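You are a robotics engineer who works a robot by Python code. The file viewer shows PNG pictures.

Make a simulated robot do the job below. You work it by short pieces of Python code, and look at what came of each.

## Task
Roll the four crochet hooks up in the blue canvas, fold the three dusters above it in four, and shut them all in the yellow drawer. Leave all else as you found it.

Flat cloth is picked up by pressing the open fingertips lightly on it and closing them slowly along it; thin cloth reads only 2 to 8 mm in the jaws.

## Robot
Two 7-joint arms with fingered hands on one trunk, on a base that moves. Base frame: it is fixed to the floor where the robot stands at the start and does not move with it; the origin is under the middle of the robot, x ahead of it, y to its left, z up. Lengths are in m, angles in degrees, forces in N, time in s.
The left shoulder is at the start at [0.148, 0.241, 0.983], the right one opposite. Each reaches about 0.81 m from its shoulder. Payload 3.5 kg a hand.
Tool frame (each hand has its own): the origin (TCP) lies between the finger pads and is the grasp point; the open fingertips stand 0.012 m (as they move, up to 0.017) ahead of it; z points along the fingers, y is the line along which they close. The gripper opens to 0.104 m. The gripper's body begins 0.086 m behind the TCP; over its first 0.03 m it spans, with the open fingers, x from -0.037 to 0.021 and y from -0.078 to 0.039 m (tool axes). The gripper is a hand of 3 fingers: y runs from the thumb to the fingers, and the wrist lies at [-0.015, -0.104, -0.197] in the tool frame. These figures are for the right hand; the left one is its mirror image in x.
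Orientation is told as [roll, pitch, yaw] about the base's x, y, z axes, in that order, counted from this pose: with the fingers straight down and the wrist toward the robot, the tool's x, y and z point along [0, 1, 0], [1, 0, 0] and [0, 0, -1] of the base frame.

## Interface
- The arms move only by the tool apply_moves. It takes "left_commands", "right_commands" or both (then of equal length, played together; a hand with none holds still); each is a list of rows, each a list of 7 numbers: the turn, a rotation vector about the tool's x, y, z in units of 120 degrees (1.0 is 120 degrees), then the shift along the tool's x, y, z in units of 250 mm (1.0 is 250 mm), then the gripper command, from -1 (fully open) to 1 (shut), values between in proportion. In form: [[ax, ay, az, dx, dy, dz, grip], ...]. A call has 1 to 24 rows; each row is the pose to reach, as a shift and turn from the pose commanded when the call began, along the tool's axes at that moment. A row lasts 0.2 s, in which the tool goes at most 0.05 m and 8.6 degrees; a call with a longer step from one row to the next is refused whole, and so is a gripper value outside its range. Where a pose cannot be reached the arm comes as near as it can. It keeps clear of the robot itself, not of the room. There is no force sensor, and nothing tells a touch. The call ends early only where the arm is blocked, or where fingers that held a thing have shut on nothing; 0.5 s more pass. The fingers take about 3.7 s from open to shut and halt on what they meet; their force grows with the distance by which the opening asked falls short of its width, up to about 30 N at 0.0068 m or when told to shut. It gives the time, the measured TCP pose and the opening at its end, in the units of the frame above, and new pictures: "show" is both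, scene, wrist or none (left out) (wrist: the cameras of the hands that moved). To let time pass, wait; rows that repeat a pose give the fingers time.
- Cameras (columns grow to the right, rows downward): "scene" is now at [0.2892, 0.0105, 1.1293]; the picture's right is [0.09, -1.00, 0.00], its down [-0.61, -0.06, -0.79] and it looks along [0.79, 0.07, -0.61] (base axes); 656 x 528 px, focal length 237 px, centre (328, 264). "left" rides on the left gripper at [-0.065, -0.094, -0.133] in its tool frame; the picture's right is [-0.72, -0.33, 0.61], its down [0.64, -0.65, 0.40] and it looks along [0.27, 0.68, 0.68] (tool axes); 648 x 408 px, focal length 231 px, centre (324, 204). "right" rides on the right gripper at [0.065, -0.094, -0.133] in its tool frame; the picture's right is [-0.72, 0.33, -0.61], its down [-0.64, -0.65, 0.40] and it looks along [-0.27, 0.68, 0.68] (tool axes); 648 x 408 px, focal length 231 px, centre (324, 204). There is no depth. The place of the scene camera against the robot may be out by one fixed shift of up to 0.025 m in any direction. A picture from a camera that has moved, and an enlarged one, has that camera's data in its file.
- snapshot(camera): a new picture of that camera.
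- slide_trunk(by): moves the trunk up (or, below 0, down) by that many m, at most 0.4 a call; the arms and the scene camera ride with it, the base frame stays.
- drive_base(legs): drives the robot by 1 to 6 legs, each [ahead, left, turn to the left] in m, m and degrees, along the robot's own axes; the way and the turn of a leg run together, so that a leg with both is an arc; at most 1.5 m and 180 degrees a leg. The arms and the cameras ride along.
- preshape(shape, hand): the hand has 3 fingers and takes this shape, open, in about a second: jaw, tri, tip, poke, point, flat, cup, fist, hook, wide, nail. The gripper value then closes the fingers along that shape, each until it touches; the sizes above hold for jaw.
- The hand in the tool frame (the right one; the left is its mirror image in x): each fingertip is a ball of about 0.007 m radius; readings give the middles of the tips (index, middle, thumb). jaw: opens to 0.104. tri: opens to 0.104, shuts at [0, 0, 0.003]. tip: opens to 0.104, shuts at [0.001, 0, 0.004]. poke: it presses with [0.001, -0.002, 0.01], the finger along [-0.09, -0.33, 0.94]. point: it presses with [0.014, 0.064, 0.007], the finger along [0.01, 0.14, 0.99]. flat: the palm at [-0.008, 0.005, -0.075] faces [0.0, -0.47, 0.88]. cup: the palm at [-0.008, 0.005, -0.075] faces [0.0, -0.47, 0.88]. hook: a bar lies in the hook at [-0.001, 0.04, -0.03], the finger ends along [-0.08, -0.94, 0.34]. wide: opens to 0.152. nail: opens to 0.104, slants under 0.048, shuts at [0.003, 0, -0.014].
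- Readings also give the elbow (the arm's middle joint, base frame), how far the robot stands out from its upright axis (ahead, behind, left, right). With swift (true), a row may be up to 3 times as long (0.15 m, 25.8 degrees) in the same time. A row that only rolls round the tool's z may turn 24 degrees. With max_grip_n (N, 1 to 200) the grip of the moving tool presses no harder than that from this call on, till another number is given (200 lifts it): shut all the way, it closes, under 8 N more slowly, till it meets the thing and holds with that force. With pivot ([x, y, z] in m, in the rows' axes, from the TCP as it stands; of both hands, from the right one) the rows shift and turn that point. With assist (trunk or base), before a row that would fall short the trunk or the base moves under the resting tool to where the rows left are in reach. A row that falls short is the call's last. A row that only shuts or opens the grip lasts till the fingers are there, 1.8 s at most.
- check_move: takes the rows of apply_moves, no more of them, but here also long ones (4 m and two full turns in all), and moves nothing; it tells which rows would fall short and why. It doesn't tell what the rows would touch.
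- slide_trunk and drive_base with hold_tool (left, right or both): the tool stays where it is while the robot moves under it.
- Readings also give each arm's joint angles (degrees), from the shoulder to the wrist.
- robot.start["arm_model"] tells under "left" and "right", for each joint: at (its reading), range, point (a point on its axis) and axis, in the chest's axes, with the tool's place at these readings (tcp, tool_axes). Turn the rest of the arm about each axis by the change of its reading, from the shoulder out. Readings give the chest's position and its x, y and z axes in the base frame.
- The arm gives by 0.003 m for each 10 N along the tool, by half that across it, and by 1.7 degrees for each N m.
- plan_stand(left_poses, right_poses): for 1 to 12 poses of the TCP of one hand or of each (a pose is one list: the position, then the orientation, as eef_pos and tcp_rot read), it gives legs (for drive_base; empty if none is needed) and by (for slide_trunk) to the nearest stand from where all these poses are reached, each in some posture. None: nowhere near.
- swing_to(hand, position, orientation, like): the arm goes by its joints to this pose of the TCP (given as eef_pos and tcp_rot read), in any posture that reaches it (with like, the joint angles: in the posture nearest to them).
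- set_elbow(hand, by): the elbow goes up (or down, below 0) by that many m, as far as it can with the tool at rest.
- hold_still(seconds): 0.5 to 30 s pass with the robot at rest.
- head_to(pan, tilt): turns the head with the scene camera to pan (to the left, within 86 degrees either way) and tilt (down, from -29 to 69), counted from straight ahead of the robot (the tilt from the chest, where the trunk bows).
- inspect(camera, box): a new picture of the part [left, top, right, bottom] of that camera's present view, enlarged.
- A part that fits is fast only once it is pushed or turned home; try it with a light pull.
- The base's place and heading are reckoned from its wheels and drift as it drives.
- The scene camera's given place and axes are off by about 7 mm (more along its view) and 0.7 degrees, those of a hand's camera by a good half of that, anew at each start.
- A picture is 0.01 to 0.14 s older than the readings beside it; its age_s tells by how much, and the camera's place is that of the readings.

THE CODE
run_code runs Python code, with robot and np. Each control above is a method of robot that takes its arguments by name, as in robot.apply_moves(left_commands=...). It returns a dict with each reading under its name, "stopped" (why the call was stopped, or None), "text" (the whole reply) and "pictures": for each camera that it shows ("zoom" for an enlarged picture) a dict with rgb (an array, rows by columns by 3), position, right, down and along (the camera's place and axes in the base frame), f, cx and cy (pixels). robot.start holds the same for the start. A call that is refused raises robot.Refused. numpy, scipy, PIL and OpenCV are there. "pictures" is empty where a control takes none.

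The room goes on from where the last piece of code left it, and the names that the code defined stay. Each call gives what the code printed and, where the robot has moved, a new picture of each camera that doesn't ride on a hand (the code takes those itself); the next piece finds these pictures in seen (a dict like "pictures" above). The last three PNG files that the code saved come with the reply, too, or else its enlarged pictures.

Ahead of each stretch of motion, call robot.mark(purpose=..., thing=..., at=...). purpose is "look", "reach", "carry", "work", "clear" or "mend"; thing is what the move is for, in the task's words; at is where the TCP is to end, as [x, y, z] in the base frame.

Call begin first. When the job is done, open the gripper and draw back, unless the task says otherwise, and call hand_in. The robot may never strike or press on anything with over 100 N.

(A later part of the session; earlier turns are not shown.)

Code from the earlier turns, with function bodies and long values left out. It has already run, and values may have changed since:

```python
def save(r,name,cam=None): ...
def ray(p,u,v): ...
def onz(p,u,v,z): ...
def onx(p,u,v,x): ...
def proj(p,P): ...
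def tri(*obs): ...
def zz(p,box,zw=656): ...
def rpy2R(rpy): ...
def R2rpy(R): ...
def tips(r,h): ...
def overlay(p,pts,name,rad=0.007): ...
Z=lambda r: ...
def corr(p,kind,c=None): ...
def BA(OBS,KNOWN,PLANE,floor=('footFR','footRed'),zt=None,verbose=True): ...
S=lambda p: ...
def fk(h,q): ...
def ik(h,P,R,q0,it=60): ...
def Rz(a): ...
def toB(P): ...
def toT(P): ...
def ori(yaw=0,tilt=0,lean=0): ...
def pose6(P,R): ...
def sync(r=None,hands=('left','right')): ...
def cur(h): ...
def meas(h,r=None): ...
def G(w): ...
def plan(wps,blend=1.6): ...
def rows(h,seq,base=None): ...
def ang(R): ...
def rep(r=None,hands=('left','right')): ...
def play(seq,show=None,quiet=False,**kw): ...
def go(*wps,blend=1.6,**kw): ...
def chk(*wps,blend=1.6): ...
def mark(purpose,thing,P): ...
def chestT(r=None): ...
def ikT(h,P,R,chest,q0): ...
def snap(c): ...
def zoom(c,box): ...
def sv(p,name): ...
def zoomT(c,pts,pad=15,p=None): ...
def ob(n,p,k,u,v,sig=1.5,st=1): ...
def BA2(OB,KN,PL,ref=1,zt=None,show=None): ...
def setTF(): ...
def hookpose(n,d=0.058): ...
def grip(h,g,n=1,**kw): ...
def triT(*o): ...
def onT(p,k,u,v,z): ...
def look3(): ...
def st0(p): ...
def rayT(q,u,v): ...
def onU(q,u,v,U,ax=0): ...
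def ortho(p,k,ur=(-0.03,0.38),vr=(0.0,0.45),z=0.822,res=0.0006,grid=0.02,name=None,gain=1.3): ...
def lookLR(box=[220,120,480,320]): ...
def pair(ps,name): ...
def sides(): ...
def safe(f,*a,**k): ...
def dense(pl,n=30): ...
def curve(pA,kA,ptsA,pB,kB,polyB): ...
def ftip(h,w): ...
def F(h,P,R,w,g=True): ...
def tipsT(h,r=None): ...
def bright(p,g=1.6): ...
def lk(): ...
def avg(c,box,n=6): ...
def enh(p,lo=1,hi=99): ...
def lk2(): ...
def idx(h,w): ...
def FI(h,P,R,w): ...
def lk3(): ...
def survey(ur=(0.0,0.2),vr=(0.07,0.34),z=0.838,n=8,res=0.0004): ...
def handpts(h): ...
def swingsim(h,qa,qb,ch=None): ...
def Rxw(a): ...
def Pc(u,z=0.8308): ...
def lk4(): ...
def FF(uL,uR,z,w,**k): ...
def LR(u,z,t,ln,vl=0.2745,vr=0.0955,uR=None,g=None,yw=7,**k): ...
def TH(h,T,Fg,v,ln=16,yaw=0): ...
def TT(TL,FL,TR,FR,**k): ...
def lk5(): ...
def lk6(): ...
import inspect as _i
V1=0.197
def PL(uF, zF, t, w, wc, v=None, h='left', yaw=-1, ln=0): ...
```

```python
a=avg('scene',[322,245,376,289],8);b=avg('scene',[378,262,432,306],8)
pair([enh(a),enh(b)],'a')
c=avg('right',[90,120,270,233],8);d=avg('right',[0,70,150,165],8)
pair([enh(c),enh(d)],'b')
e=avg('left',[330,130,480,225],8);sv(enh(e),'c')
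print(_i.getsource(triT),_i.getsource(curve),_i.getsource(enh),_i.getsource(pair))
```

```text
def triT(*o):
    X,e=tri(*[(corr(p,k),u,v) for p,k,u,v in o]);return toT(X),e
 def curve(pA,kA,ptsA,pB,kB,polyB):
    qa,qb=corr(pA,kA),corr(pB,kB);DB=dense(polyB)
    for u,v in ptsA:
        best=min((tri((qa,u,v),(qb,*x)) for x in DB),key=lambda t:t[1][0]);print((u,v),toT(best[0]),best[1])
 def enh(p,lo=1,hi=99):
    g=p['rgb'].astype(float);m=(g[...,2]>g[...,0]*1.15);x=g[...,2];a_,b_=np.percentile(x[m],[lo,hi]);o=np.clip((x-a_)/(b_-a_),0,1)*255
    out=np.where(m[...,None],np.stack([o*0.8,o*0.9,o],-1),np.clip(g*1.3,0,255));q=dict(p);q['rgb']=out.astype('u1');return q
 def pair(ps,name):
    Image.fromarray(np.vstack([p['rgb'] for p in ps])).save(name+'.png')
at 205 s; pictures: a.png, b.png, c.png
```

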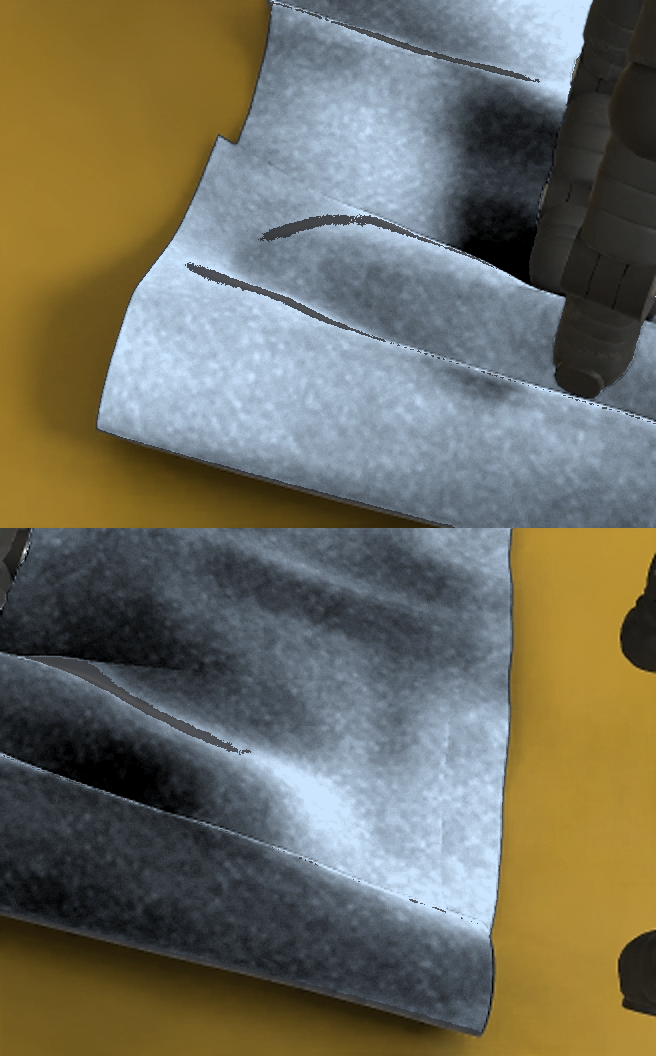

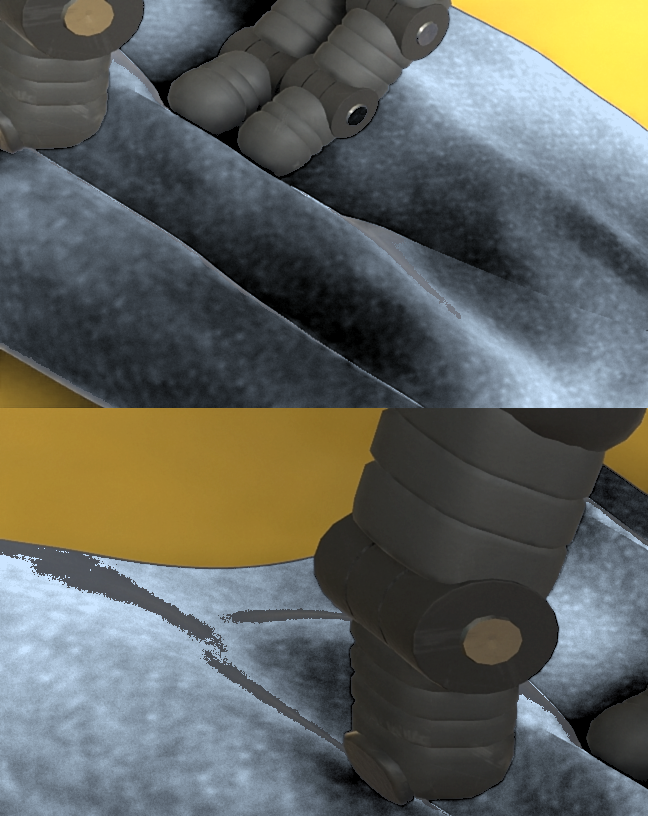

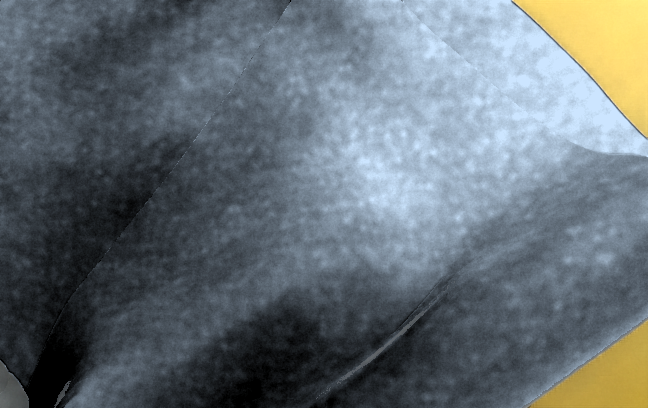

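```python
V1=0.200
mark('mend','blue canvas',[0.125,V1,0.833])
r=safe(go,dict(L=TH('left',(0.075,0.862),(0.156,0.838),V1,ln=0,yaw=-1),v=0.015,gv=0.11),
 dict(L=TH('left',(0.066,0.829),(0.152,0.8315),V1,ln=0,yaw=-1),v=0.012,gv=0.11),
 dict(L=TH('left',(0.081,0.829),(0.1485,0.831),V1,ln=0,yaw=-1),v=0.008,gv=0.08),
 dict(L=TH('left',(0.095,0.8282),(0.1485,0.830),V1,ln=0,yaw=-1),v=0.004,gv=0.06),
 dict(L=TH('left',(0.108,0.8282),(0.1485,0.830),V1,ln=0,yaw=-1),v=0.004,gv=0.06),max_grip_n=20)
print(tipsT('left'))
o=survey(ur=(0.03,0.25),vr=(0.05,0.32),z=0.836,n=4,res=0.0005)
```

```text
rows 24 clock 210.1
left T [0.1278 0.199  0.8328] yaw,tilt,lean [-0.8 -3.9 -0.2] err [-0.4 -0.7  0.2] w 0.0213 elb [-0.11  0.47  1.01] q [35.6, 13.1, -66.5, 98.3, -4.2, -81.7, 67.3]
[[0.1456 0.192  0.8312]
 [0.1466 0.209  0.8303]
 [0.1135 0.1992 0.83  ]]
at 210 s; pictures: scene, a.png, b.png, c.png
```

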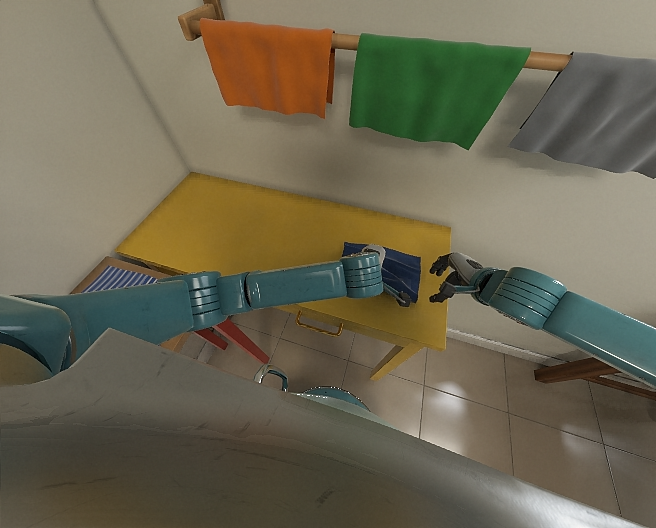

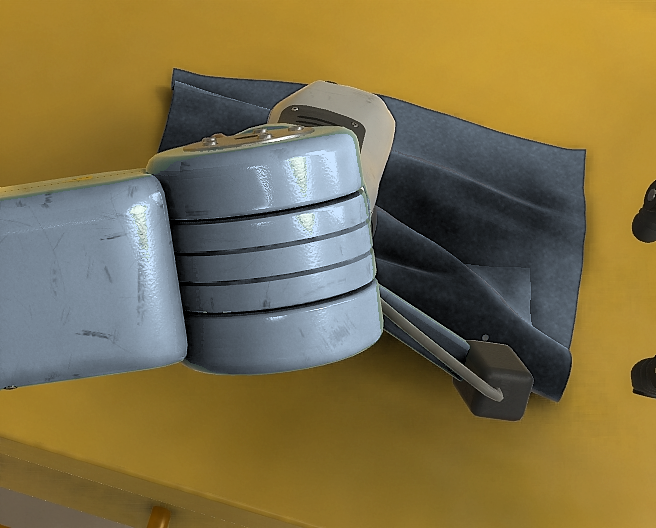

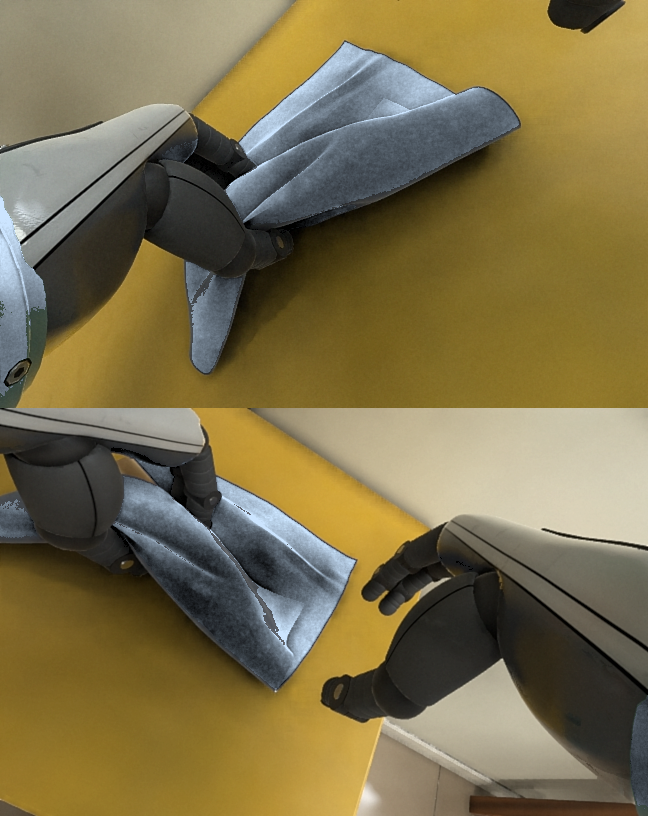

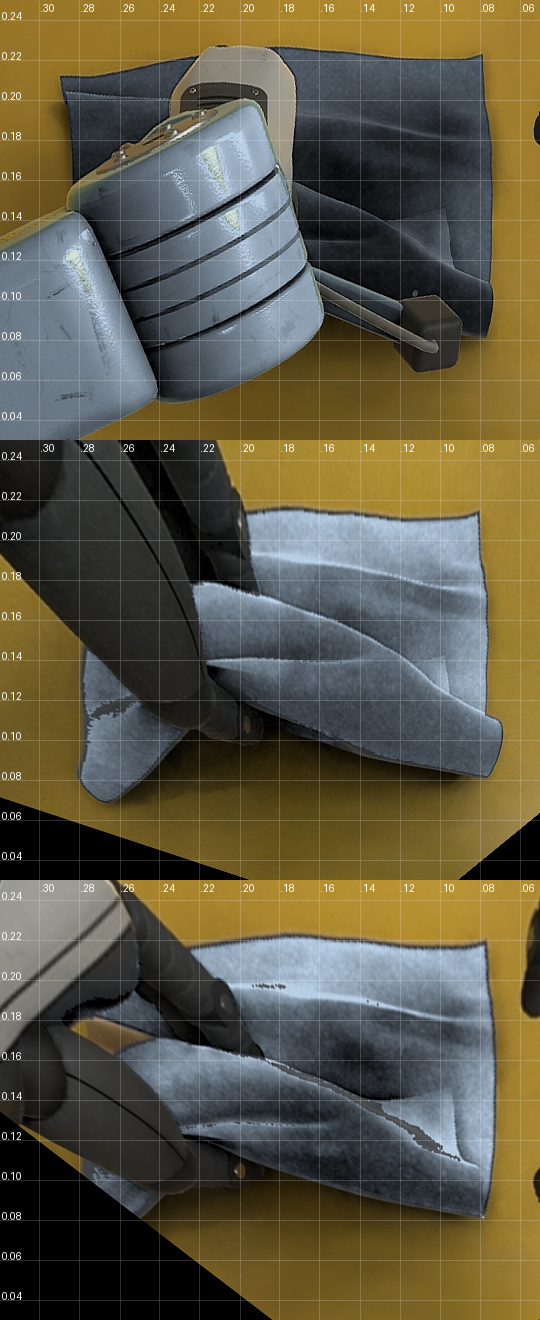

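```python
c=avg('right',[0,0,240,151],8);d=avg('right',[60,20,168,88],8)
pair([bright(c),bright(d)],'a')
e=avg('left',[180,110,440,274],8);f=avg('left',[200,180,420,318],8);pair([enh(e),enh(f)],'b')
g=avg('scene',[320,225,430,313],6);sv(bright(g),'c')
```

```text
at 210 s; pictures: a.png, b.png, c.png
```

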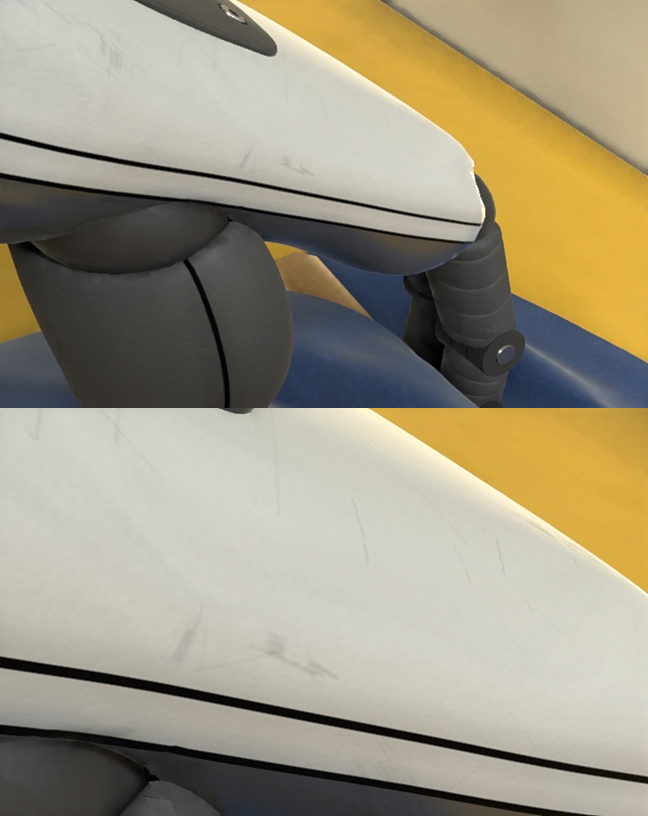

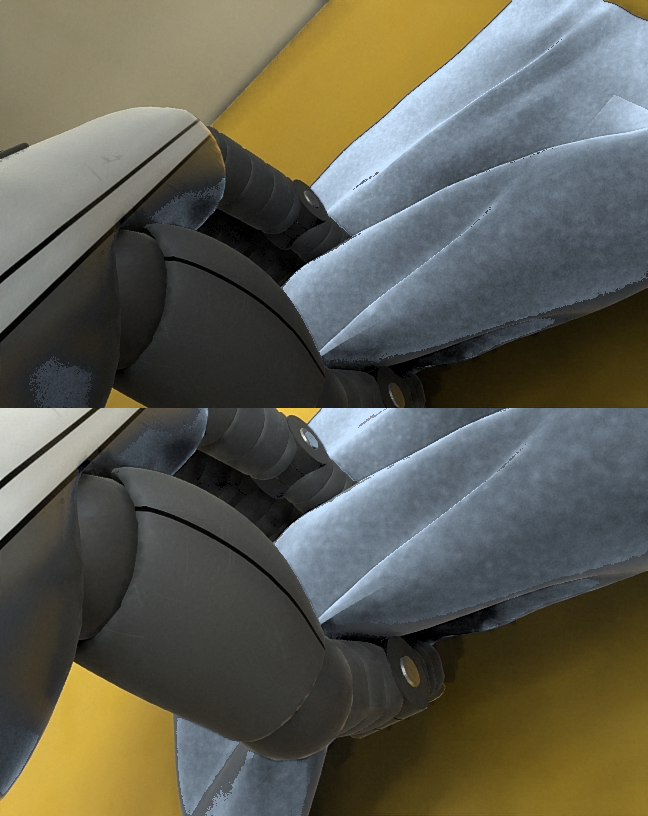

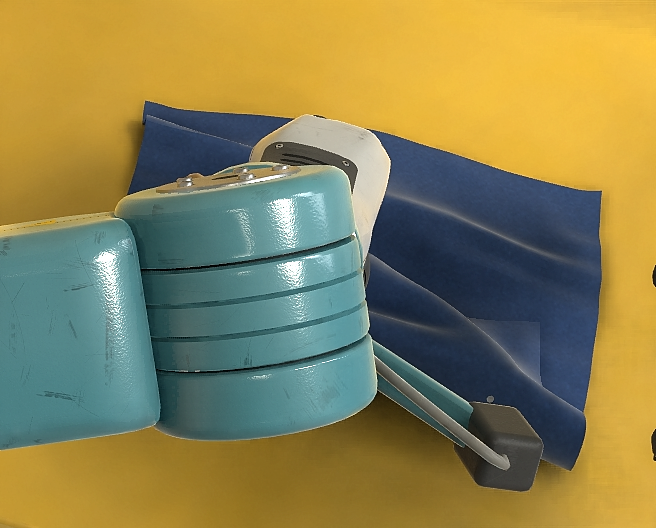

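```python
r=safe(go,dict(L=TH('left',(0.096,0.8285),(0.1485,0.8305),V1,ln=0,yaw=-1),v=0.003,gv=0.05),max_grip_n=8)
print(tipsT('left'))
o=survey(ur=(0.03,0.25),vr=(0.05,0.32),z=0.836,n=4,res=0.0005)
```

```text
rows 7 clock 212.8
left T [0.1225 0.1989 0.8335] yaw,tilt,lean [-0.9 -3.3  0. ] err [ 0.2 -0.6  0.5] w 0.0395 elb [-0.11  0.47  1.  ] q [35.3, 13.1, -66.4, 99.1, -3.9, -82.8, 67.0]
[[0.1483 0.1931 0.831 ]
 [0.149  0.2096 0.8317]
 [0.0936 0.1997 0.8289]]
at 214 s; pictures: scene, a.png, b.png, c.png
```

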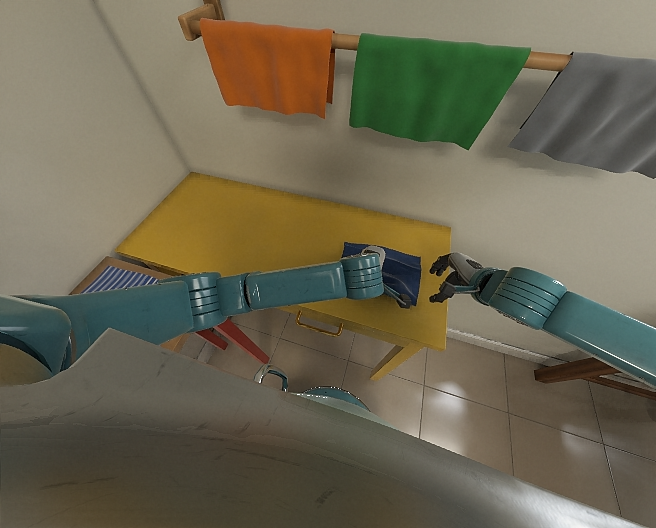

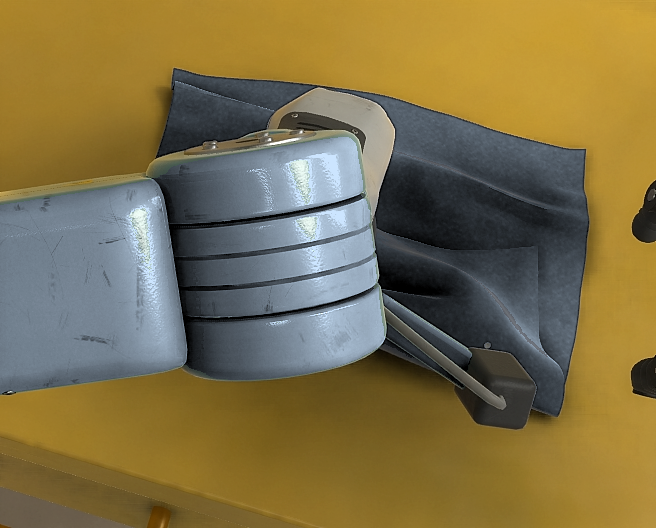

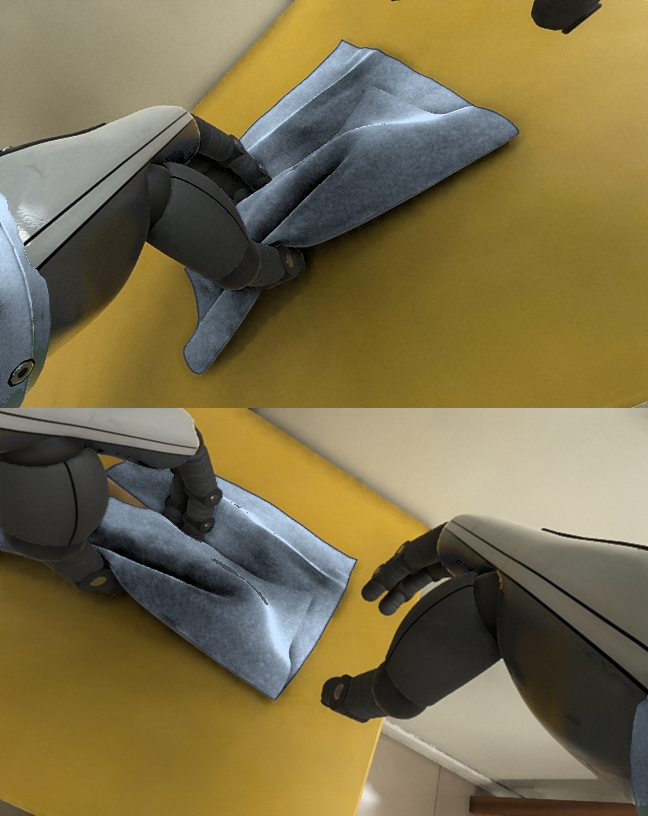

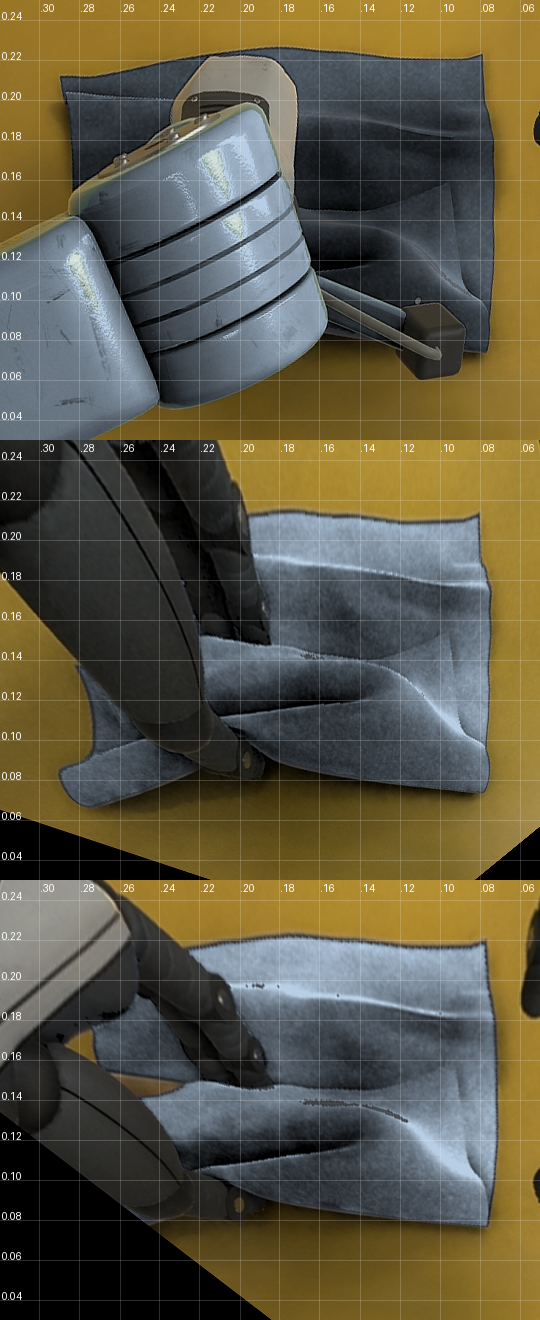

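```python
P0,R0=cur('left');print(P0)
print({h:[(j.get('range')) for j in robot.start['arm_model'][h]['joints']] if 'joints' in robot.start['arm_model'][h] else list(robot.start['arm_model'][h].keys()) for h in ('left','right')})
for tot in (-120,-180,90,180):
    w=[dict(L=([0.1225+0.02*k/6,0.1995+0.02*k/6,P0[2]],Rz(tot*k/6)@R0,None)) for k in range(1,7)]
    print(tot);chk(*w)
```

```text
[0.1223 0.1995 0.833 ]
{'left': ['at', 'range', 'point', 'axis', 'slides', 'tcp', 'tool_axes'], 'right': ['at', 'range', 'point', 'axis', 'slides', 'tcp', 'tool_axes']}
-120
18 rows: every row is in reach
left fingertips at the last pose, as now bent (base frame): [[0.74, -0.029, 0.831], [0.753, -0.039, 0.831], [0.776, 0.011, 0.829]]
-180
26 rows: left hand would fall short: row 19, 20, 21, 22, 23, 24 (row 19: the arm is stretched; short by 0.002 m and 6.0 degrees; the last pose is in reach with the trunk moved by -0.15 m; with assist the robot looks for a place from which the rows are in reach)
left fingertips at the last pose, as now bent (base frame): [[0.735, -0.003, 0.831], [0.733, -0.02, 0.831], [0.788, -0.014, 0.829]]
90
14 rows: every row is in reach
left fingertips at the last pose, as now bent (base frame): [[0.769, 0.014, 0.831], [0.752, 0.016, 0.831], [0.757, -0.039, 0.828]]
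180
26 rows: left hand would fall short: row 8, 9, 10, 11, 12, 13, 14, 15, 16, 17, 18, 19, 20, 21, 22, 23, 24 (row 8: the arm would meet the other arm; short by 0.001 m and 9.0 degrees; the last pose is in reach with the trunk moved by -0.15 m; with assist the robot looks for a place from which the rows are in reach)
left fingertips at the last pose, as now bent (base frame): [[0.735, -0.003, 0.831], [0.733, -0.02, 0.831], [0.788, -0.014, 0.829]]
at 214 s; pictures: scene
```

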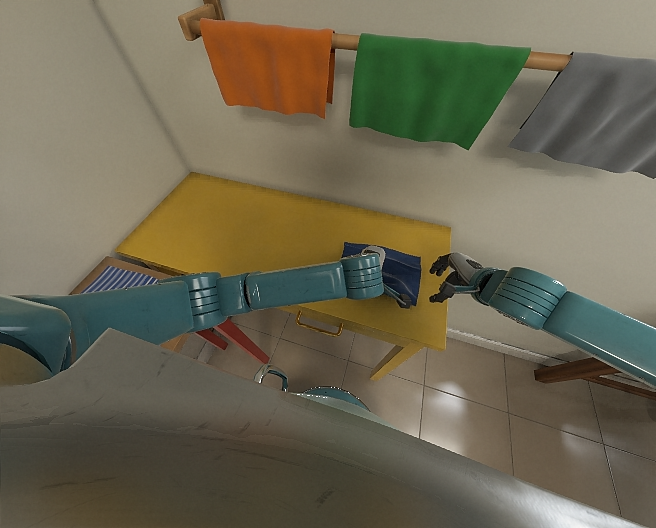

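```python
for (ue,ve) in ((0.115,0.20),(0.105,0.22),(0.10,0.25),(0.115,0.28)):
    w=[dict(L=([0.1225+(ue-0.1225)*k/6+0.02*np.sin(np.pi*k/6),0.1995+(ve-0.1995)*k/6,P0[2]],Rz(-180*k/6)@R0,None),w=8.2) for k in range(1,7)]
    print(ue,ve);chk(*w)
print(chestT(), robot.start['arm_model']['left']['range'])
```

```text
0.115 0.2
24 rows: left hand would fall short: row 20, 21, 22, 23, 24 (row 20: the arm is stretched; short by 0.001 m and 7.0 degrees; the last pose is in reach with the trunk moved by -0.15 m; with assist the robot looks for a place from which the rows are in reach)
left fingertips at the last pose, as now bent (base frame): [[0.705, -0.02, 0.83], [0.704, -0.037, 0.83], [0.759, -0.031, 0.828]]
0.105 0.22
24 rows: left hand would fall short: row 23, 24 (row 23: the arm is stretched; short by 0.002 m and 7.0 degrees; the last pose is in reach with the trunk moved by -0.1 m; with assist the robot looks for a place from which the rows are in reach)
left fingertips at the last pose, as now bent (base frame): [[0.697, 0.001, 0.83], [0.695, -0.016, 0.83], [0.75, -0.011, 0.828]]
0.1 0.25
24 rows: every row is in reach
left fingertips at the last pose, as now bent (base frame): [[0.695, 0.031, 0.83], [0.693, 0.014, 0.83], [0.748, 0.02, 0.828]]
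0.115 0.28
24 rows: every row is in reach
left fingertips at the last pose, as now bent (base frame): [[0.712, 0.06, 0.831], [0.711, 0.043, 0.831], [0.765, 0.048, 0.828]]
(array([-0.292 ,  0.1867,  1.2602]), array([[ 0.9961,  0.0046,  0.0881],
       [-0.0046,  0.9999, -0.0004],
       [-0.088 ,  0.    ,  0.9961]])) [[-66.0, 170.0], [-23.0, 147.0], [-147.0, 147.0], [2.0, 144.0], [-164.0, 164.0], [-115.0, 115.0], [-172.0, 172.0]]
at 214 s; pictures: scene
```

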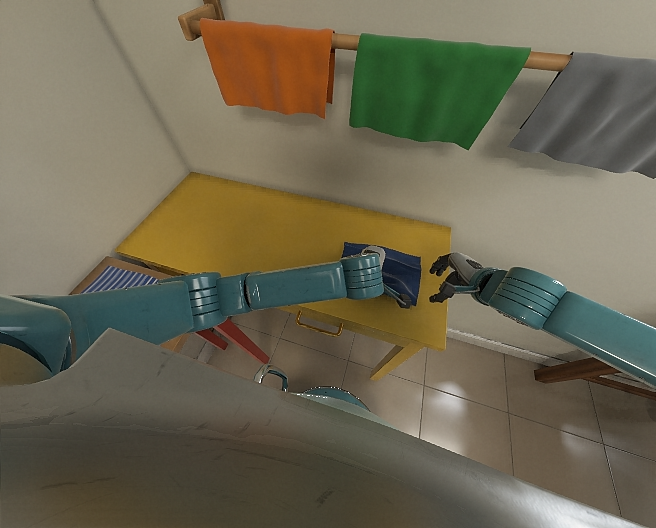

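```python
path=[(0.130,0.205),(0.138,0.212),(0.140,0.218),(0.130,0.22),(0.108,0.215),(0.088,0.208)]
w=[dict(L=([0.1235,0.1995,0.8325],R0,G(0.035)),gv=0.05)]+[dict(L=([u,v,0.8325],Rz(-30*(k+1))@R0,None),w=6.5,v=0.01) for k,(u,v) in enumerate(path)]
chk(*w)
```

```text
31 rows: every row is in reach
left fingertips at the last pose, as now bent (base frame): [[0.679, -0.009, 0.83], [0.678, -0.026, 0.83], [0.732, -0.021, 0.828]]
at 214 s; pictures: scene
```

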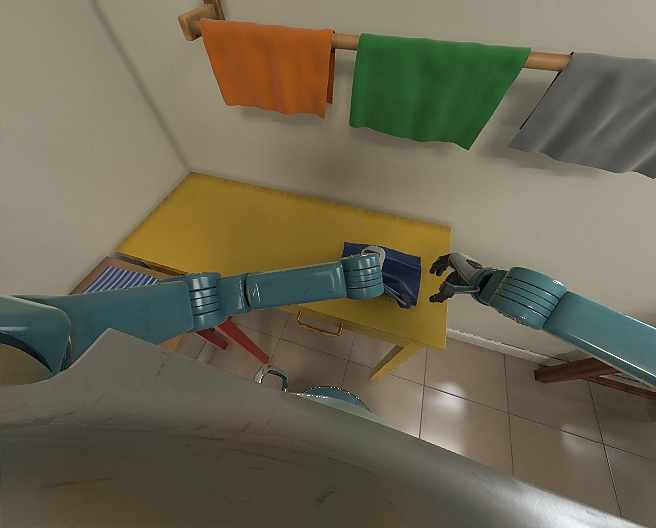

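```python
mark('work','blue canvas',[0.088,0.208,0.8325])
r=safe(go,*w[:3],max_grip_n=4)
print(tipsT('left'))
o=survey(ur=(0.0,0.30),vr=(0.05,0.37),z=0.83,n=3,res=0.0007)
```

```text
rows 12 clock 216.6
left T [0.1383 0.2116 0.8332] yaw,tilt,lean [-61.1  -3.3   0.1] err [ 0.3 -0.4  0.7] w 0.0289 elb [-0.05  0.55  1.09] q [56.3, 29.3, -81.4, 90.8, 54.8, -39.4, 2.0]
[[0.143  0.1898 0.8302]
 [0.1585 0.1984 0.8305]
 [0.1272 0.2313 0.8293]]
at 217 s; pictures: scene, a.png, b.png, c.png
```

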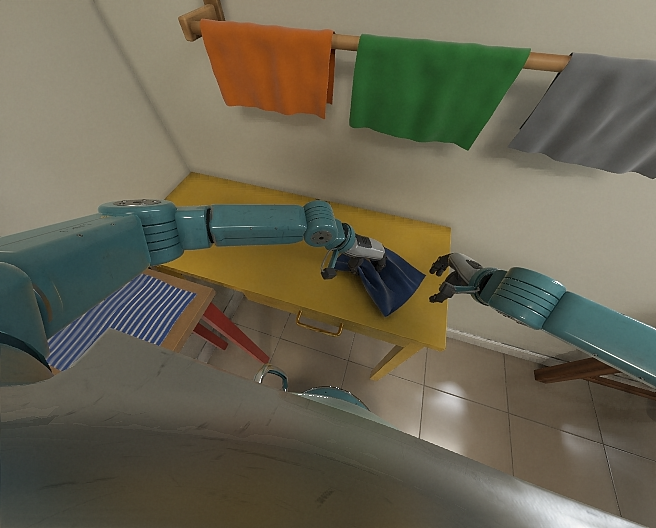

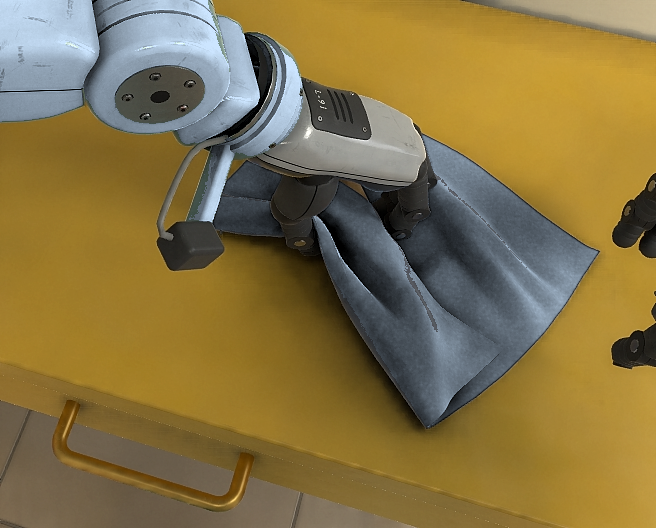

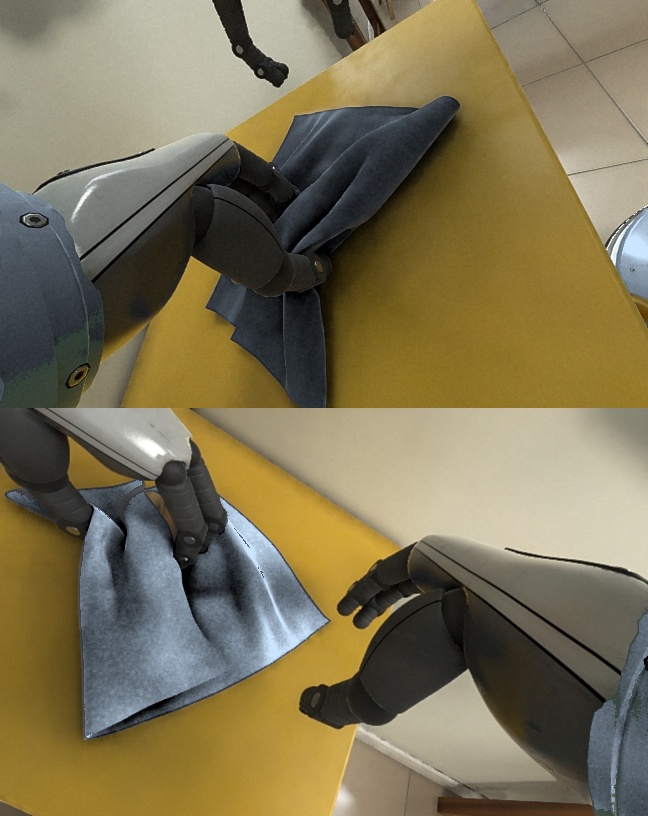

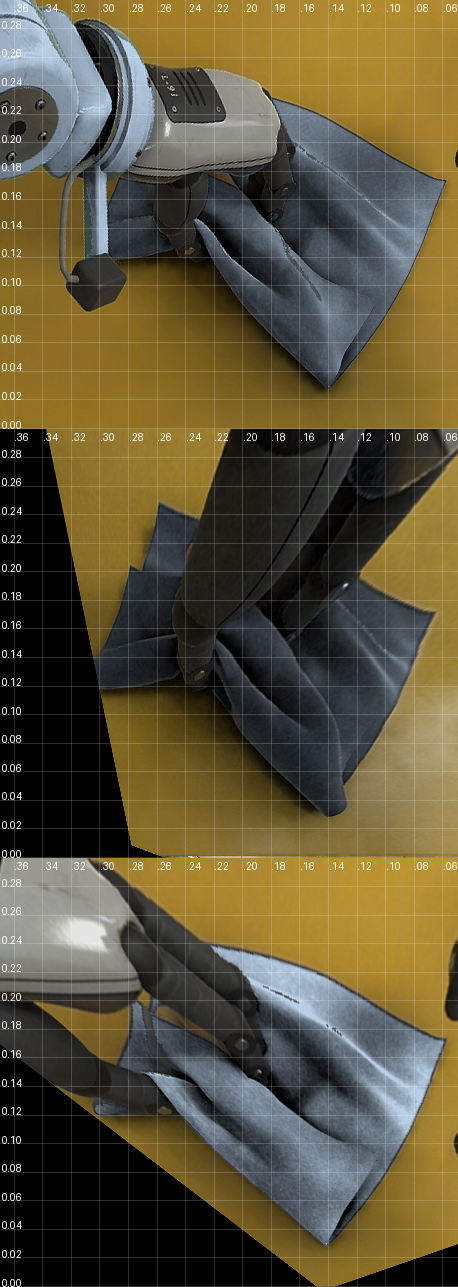

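```python
mark('mend','blue canvas',[0.135,0.21,0.8325])
r=safe(go,dict(L=([0.134,0.210,0.8328],Rz(-14)@R0,None),w=5,v=0.01),max_grip_n=8)
print(tipsT('left'))
o=survey(ur=(0.0,0.30),vr=(0.05,0.37),z=0.83,n=3,res=0.0007)
```

```text
rows 11 clock 219.2
left T [0.1341 0.2098 0.8333] yaw,tilt,lean [-14.9  -3.4   0. ] err [ 0.1 -0.2  0.5] w 0.0274 elb [-0.1   0.51  1.02] q [39.3, 20.2, -68.2, 100.5, 6.0, -71.0, 57.0]
[[0.1528 0.1986 0.8302]
 [0.1565 0.2156 0.8309]
 [0.1133 0.2162 0.8297]]
at 219 s; pictures: scene, a.png, b.png, c.png
```

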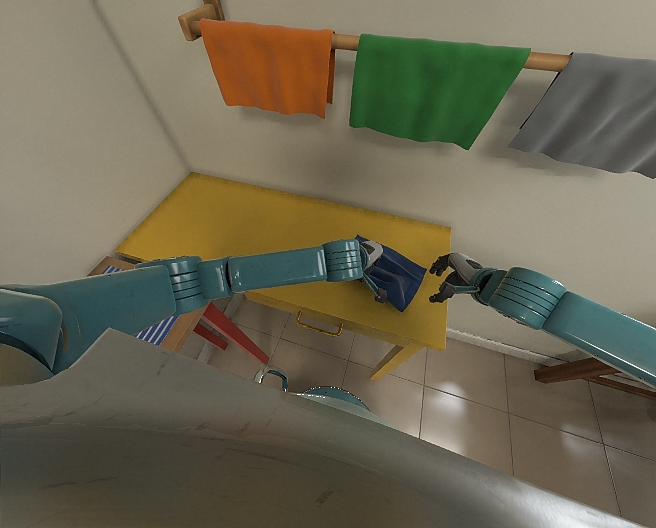

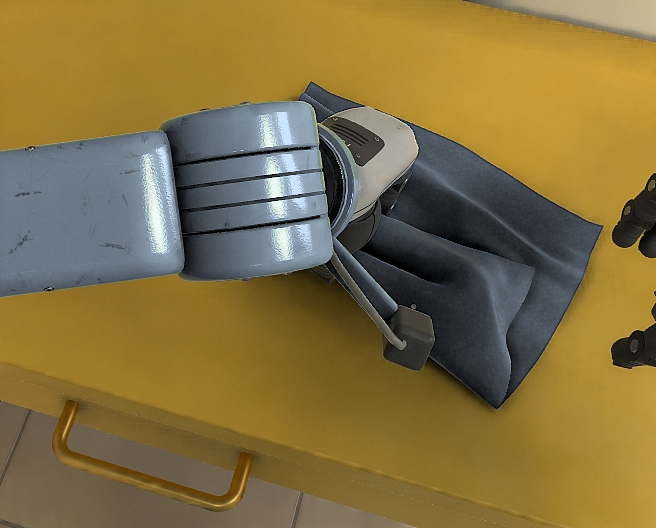

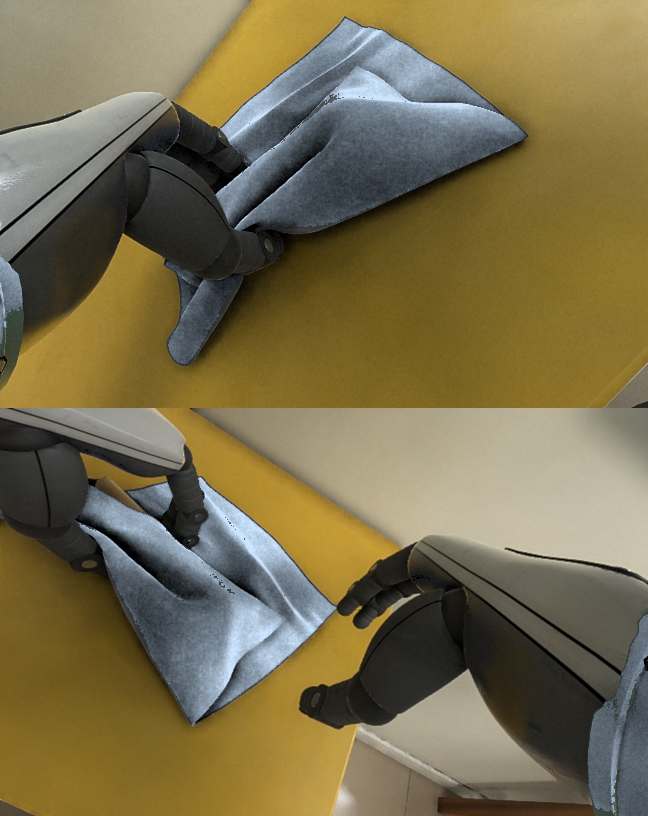

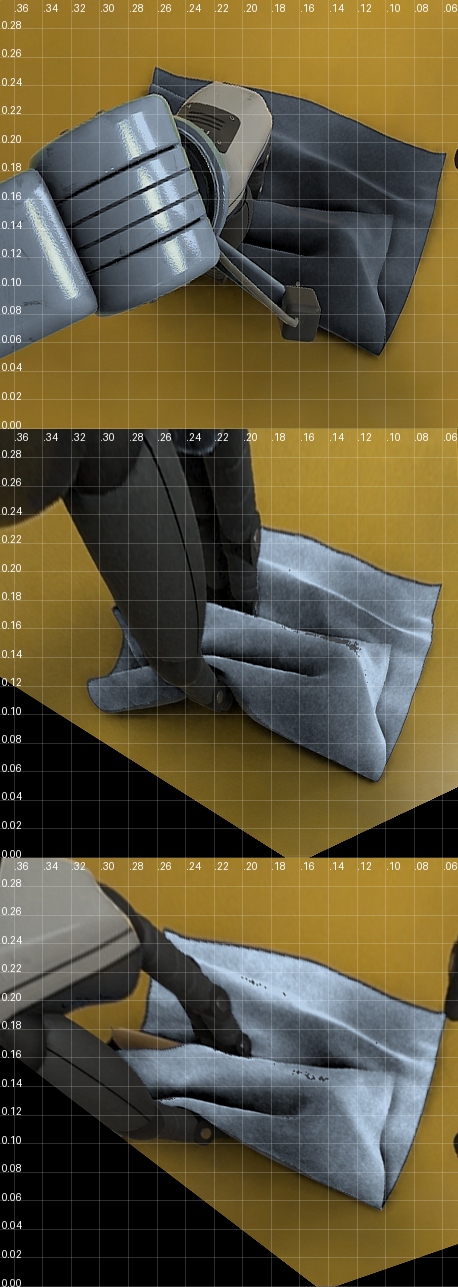

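```python
def TH2(h,T,Fg,ln=0):
    # thumb tip centre T and fingers' mid tip centre Fg as full (u,v,z)
    T=np.array(T,float);Fg=np.array(Fg,float);d=Fg-T;yaw=np.degrees(np.arctan2(d[1],d[0]));du=np.hypot(d[0],d[1]);dz=-d[2]/np.cos(np.radians(ln))
    w=np.hypot(du,dz)-0.0145;t=np.degrees(np.arctan2(dz-0.001,du));R=Rz(yaw)@Rxw(-ln if h=='left' else ln)@ori(0,t)
    return (T-R@np.array([0,-(w/2+0.0075),0.003]),R,G(max(w,0.001)))
e=np.array([np.cos(np.radians(-15)),np.sin(np.radians(-15)),0]);Fp=np.array([0.1545,0.2045,0]);Z=lambda z:np.array([0,0,z])
mark('clear','blue canvas',[0.11,0.25,0.88])
r=safe(go,dict(L=TH2('left',Fp-0.078*e+Z(0.8295),Fp+Z(0.831)),v=0.005,gv=0.08),
 dict(L=TH2('left',Fp-0.082*e+Z(0.84),Fp+0.008*e+Z(0.84)),v=0.008),
 dict(L=([0.125,0.225,0.885],ori(-25,0,-8),G(0.085)),v=0.02),
 dict(L=([0.14,0.30,0.90],ori(-45,0,-10),G(0.09)),v=0.03))
o=survey(ur=(0.0,0.30),vr=(0.05,0.37),z=0.83,n=4,res=0.0007)
```

```text
rows 16 clock 222.9
left T [0.1401 0.2996 0.9001] yaw,tilt,lean [-45.2  -0.2 -10. ] err [ 0.1 -0.4  0.1] w 0.0901 elb [-0.09  0.61  1.1 ] q [50.5, 42.8, -62.6, 102.5, 63.4, -53.1, 8.3]
at 223 s; pictures: scene, a.png, b.png, c.png
```

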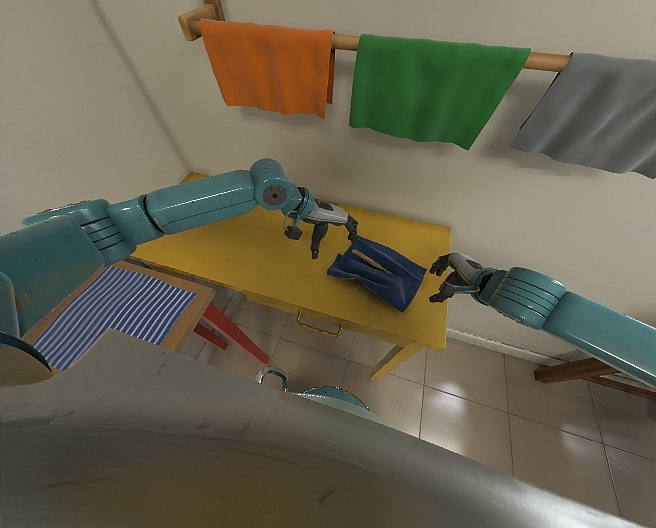

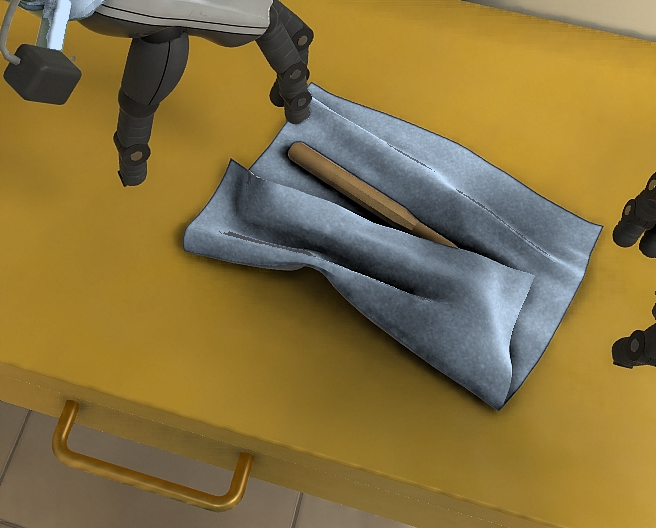

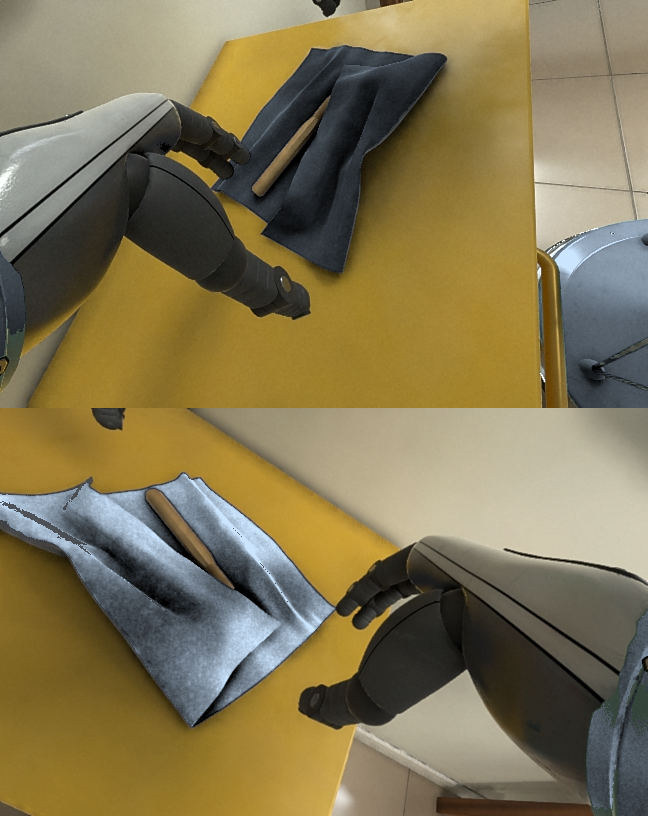

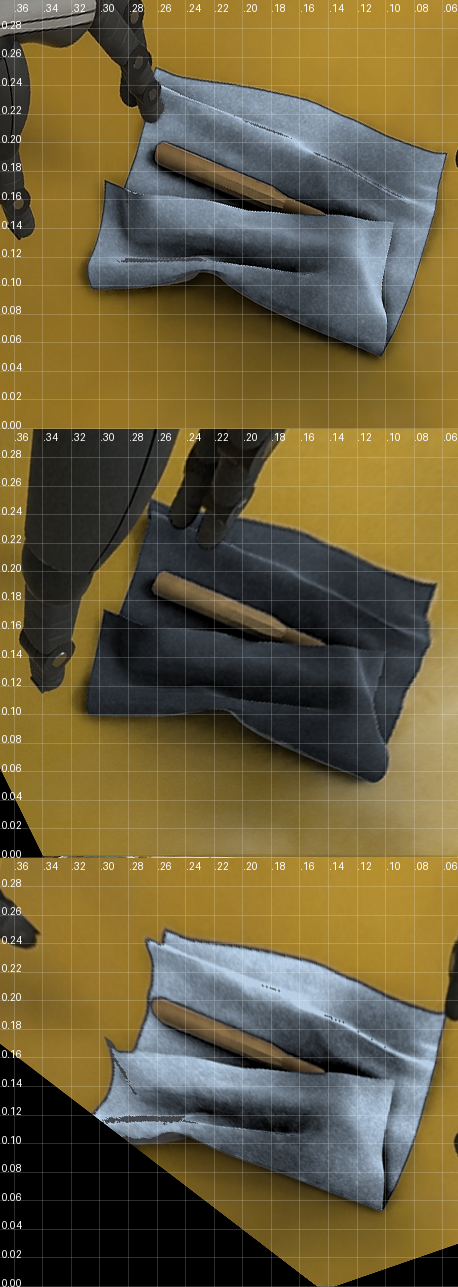

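```python
pl=avg('left',[200,30,470,290],8) if False else avg('left',[150,30,550,282],8);sv(enh(pl),'a')
ps=avg('scene',[320,228,432,318],8);sv(enh(ps),'b')
pr=avg('right',[0,30,400,282],8);sv(enh(pr),'c')
for p,k in((pl,'left'),(ps,'scene'),(pr,'right')):print(k,toT(corr(p,k)['position']))
```

```text
left [0.0413 0.3388 1.0485]
scene [-0.1961  0.2075  1.3692]
right [0.0326 0.0798 1.0133]
at 223 s; pictures: a.png, b.png, c.png
```

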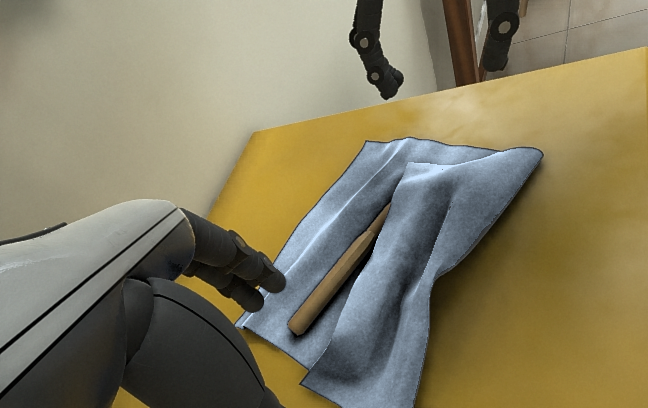

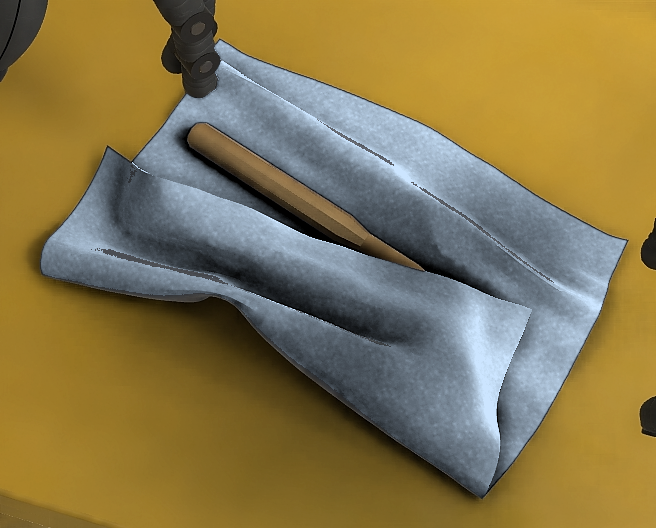

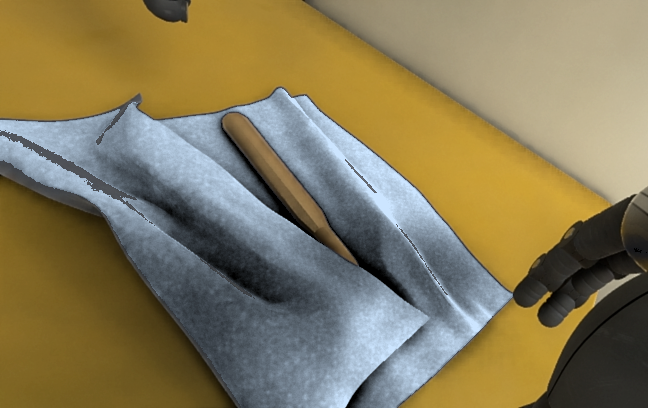

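```python
AS=-16
def S(s,t,z,a=None):
    a=np.radians(AS if a is None else a);return np.array([s*np.cos(a)-t*np.sin(a),s*np.sin(a)+t*np.cos(a),z])
def THS(h,T,Fg,t,ln=0):return TH2(h,S(T[0],t,T[1]),S(Fg[0],t,Fg[1]),ln)
pinU=TH2('right',S(0.132,0.127,0.858),S(0.132,0.187,0.857));pin=TH2('right',S(0.132,0.127,0.8283),S(0.132,0.187,0.8272))
w1=[dict(R=pinU,L=THS('left',(0.07,0.875),(0.134,0.866),0.275),v=0.03),
    dict(R=pin,L=THS('left',(0.072,0.846),(0.133,0.8315),0.268),v=0.012)]
w2=[dict(L=THS('left',(0.072,0.8425),(0.113,0.8305),0.268),v=0.004,gv=0.06),
    dict(L=THS('left',(0.068,0.8408),(0.098,0.8303),0.268),v=0.004,gv=0.06,w=3)]
w3=[dict(L=THS('left',(0.059,0.8408),(0.075,0.8303),0.268),v=0.004,gv=0.06,w=3)]
chk(*w1,*w2,*w3)
```

```text
29 rows: every row is in reach
left fingertips at the last pose, as now bent (base frame): [[0.797, -0.013, 0.808], [0.803, 0.004, 0.808], [0.716, 0.026, 0.863]]
right fingertips at the last pose, as now bent (base frame): [[0.786, -0.081, 0.827], [0.802, -0.087, 0.827], [0.765, -0.153, 0.828]]
at 223 s; pictures: scene
```

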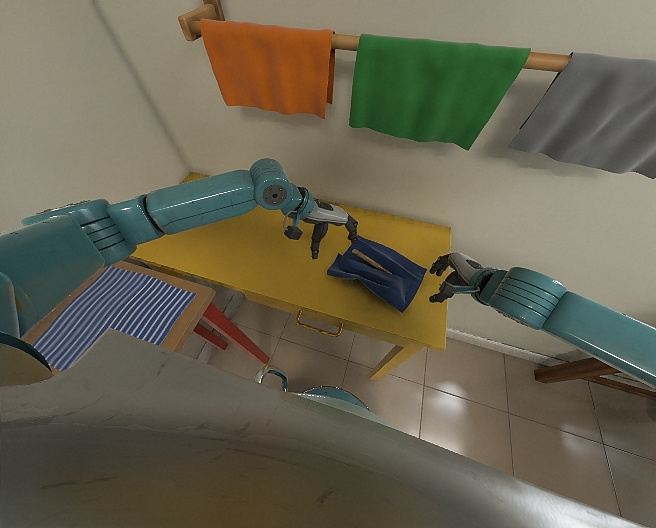

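```python
mark('mend','crochet hook',S(0.083,0.268,0.838))
r=safe(go,*w1,*w2,max_grip_n=8)
print(tipsT('left'),tipsT('right'))
o=survey(ur=(0.0,0.30),vr=(0.05,0.37),z=0.83,n=4,res=0.0007)
```

```text
rows 25 clock 228.7
left T [0.1547 0.2338 0.8392] yaw,tilt,lean [-16.1  17.5  -0.1] err [-0.2 -0.6  0.4] w 0.022 elb [-0.05  0.48  1.06] q [52.2, 16.2, -66.6, 83.6, 35.4, -78.0, 43.1]
right T [0.1702 0.1152 0.8321] yaw,tilt,lean [74.  -0.1 -0.1] err [0.  0.4 0.9] w 0.0464 elb [-0.02 -0.17  1.15] q [72.3, 28.4, -99.2, 76.5, 97.3, -33.5, -37.0]
[[0.1664 0.2241 0.8313]
 [0.1728 0.2406 0.8311]
 [0.1408 0.2375 0.8411]] [[0.1729 0.1456 0.8284]
 [0.1889 0.1406 0.8287]
 [0.1613 0.0851 0.8285]]
at 229 s; pictures: scene, a.png, b.png, c.png
```

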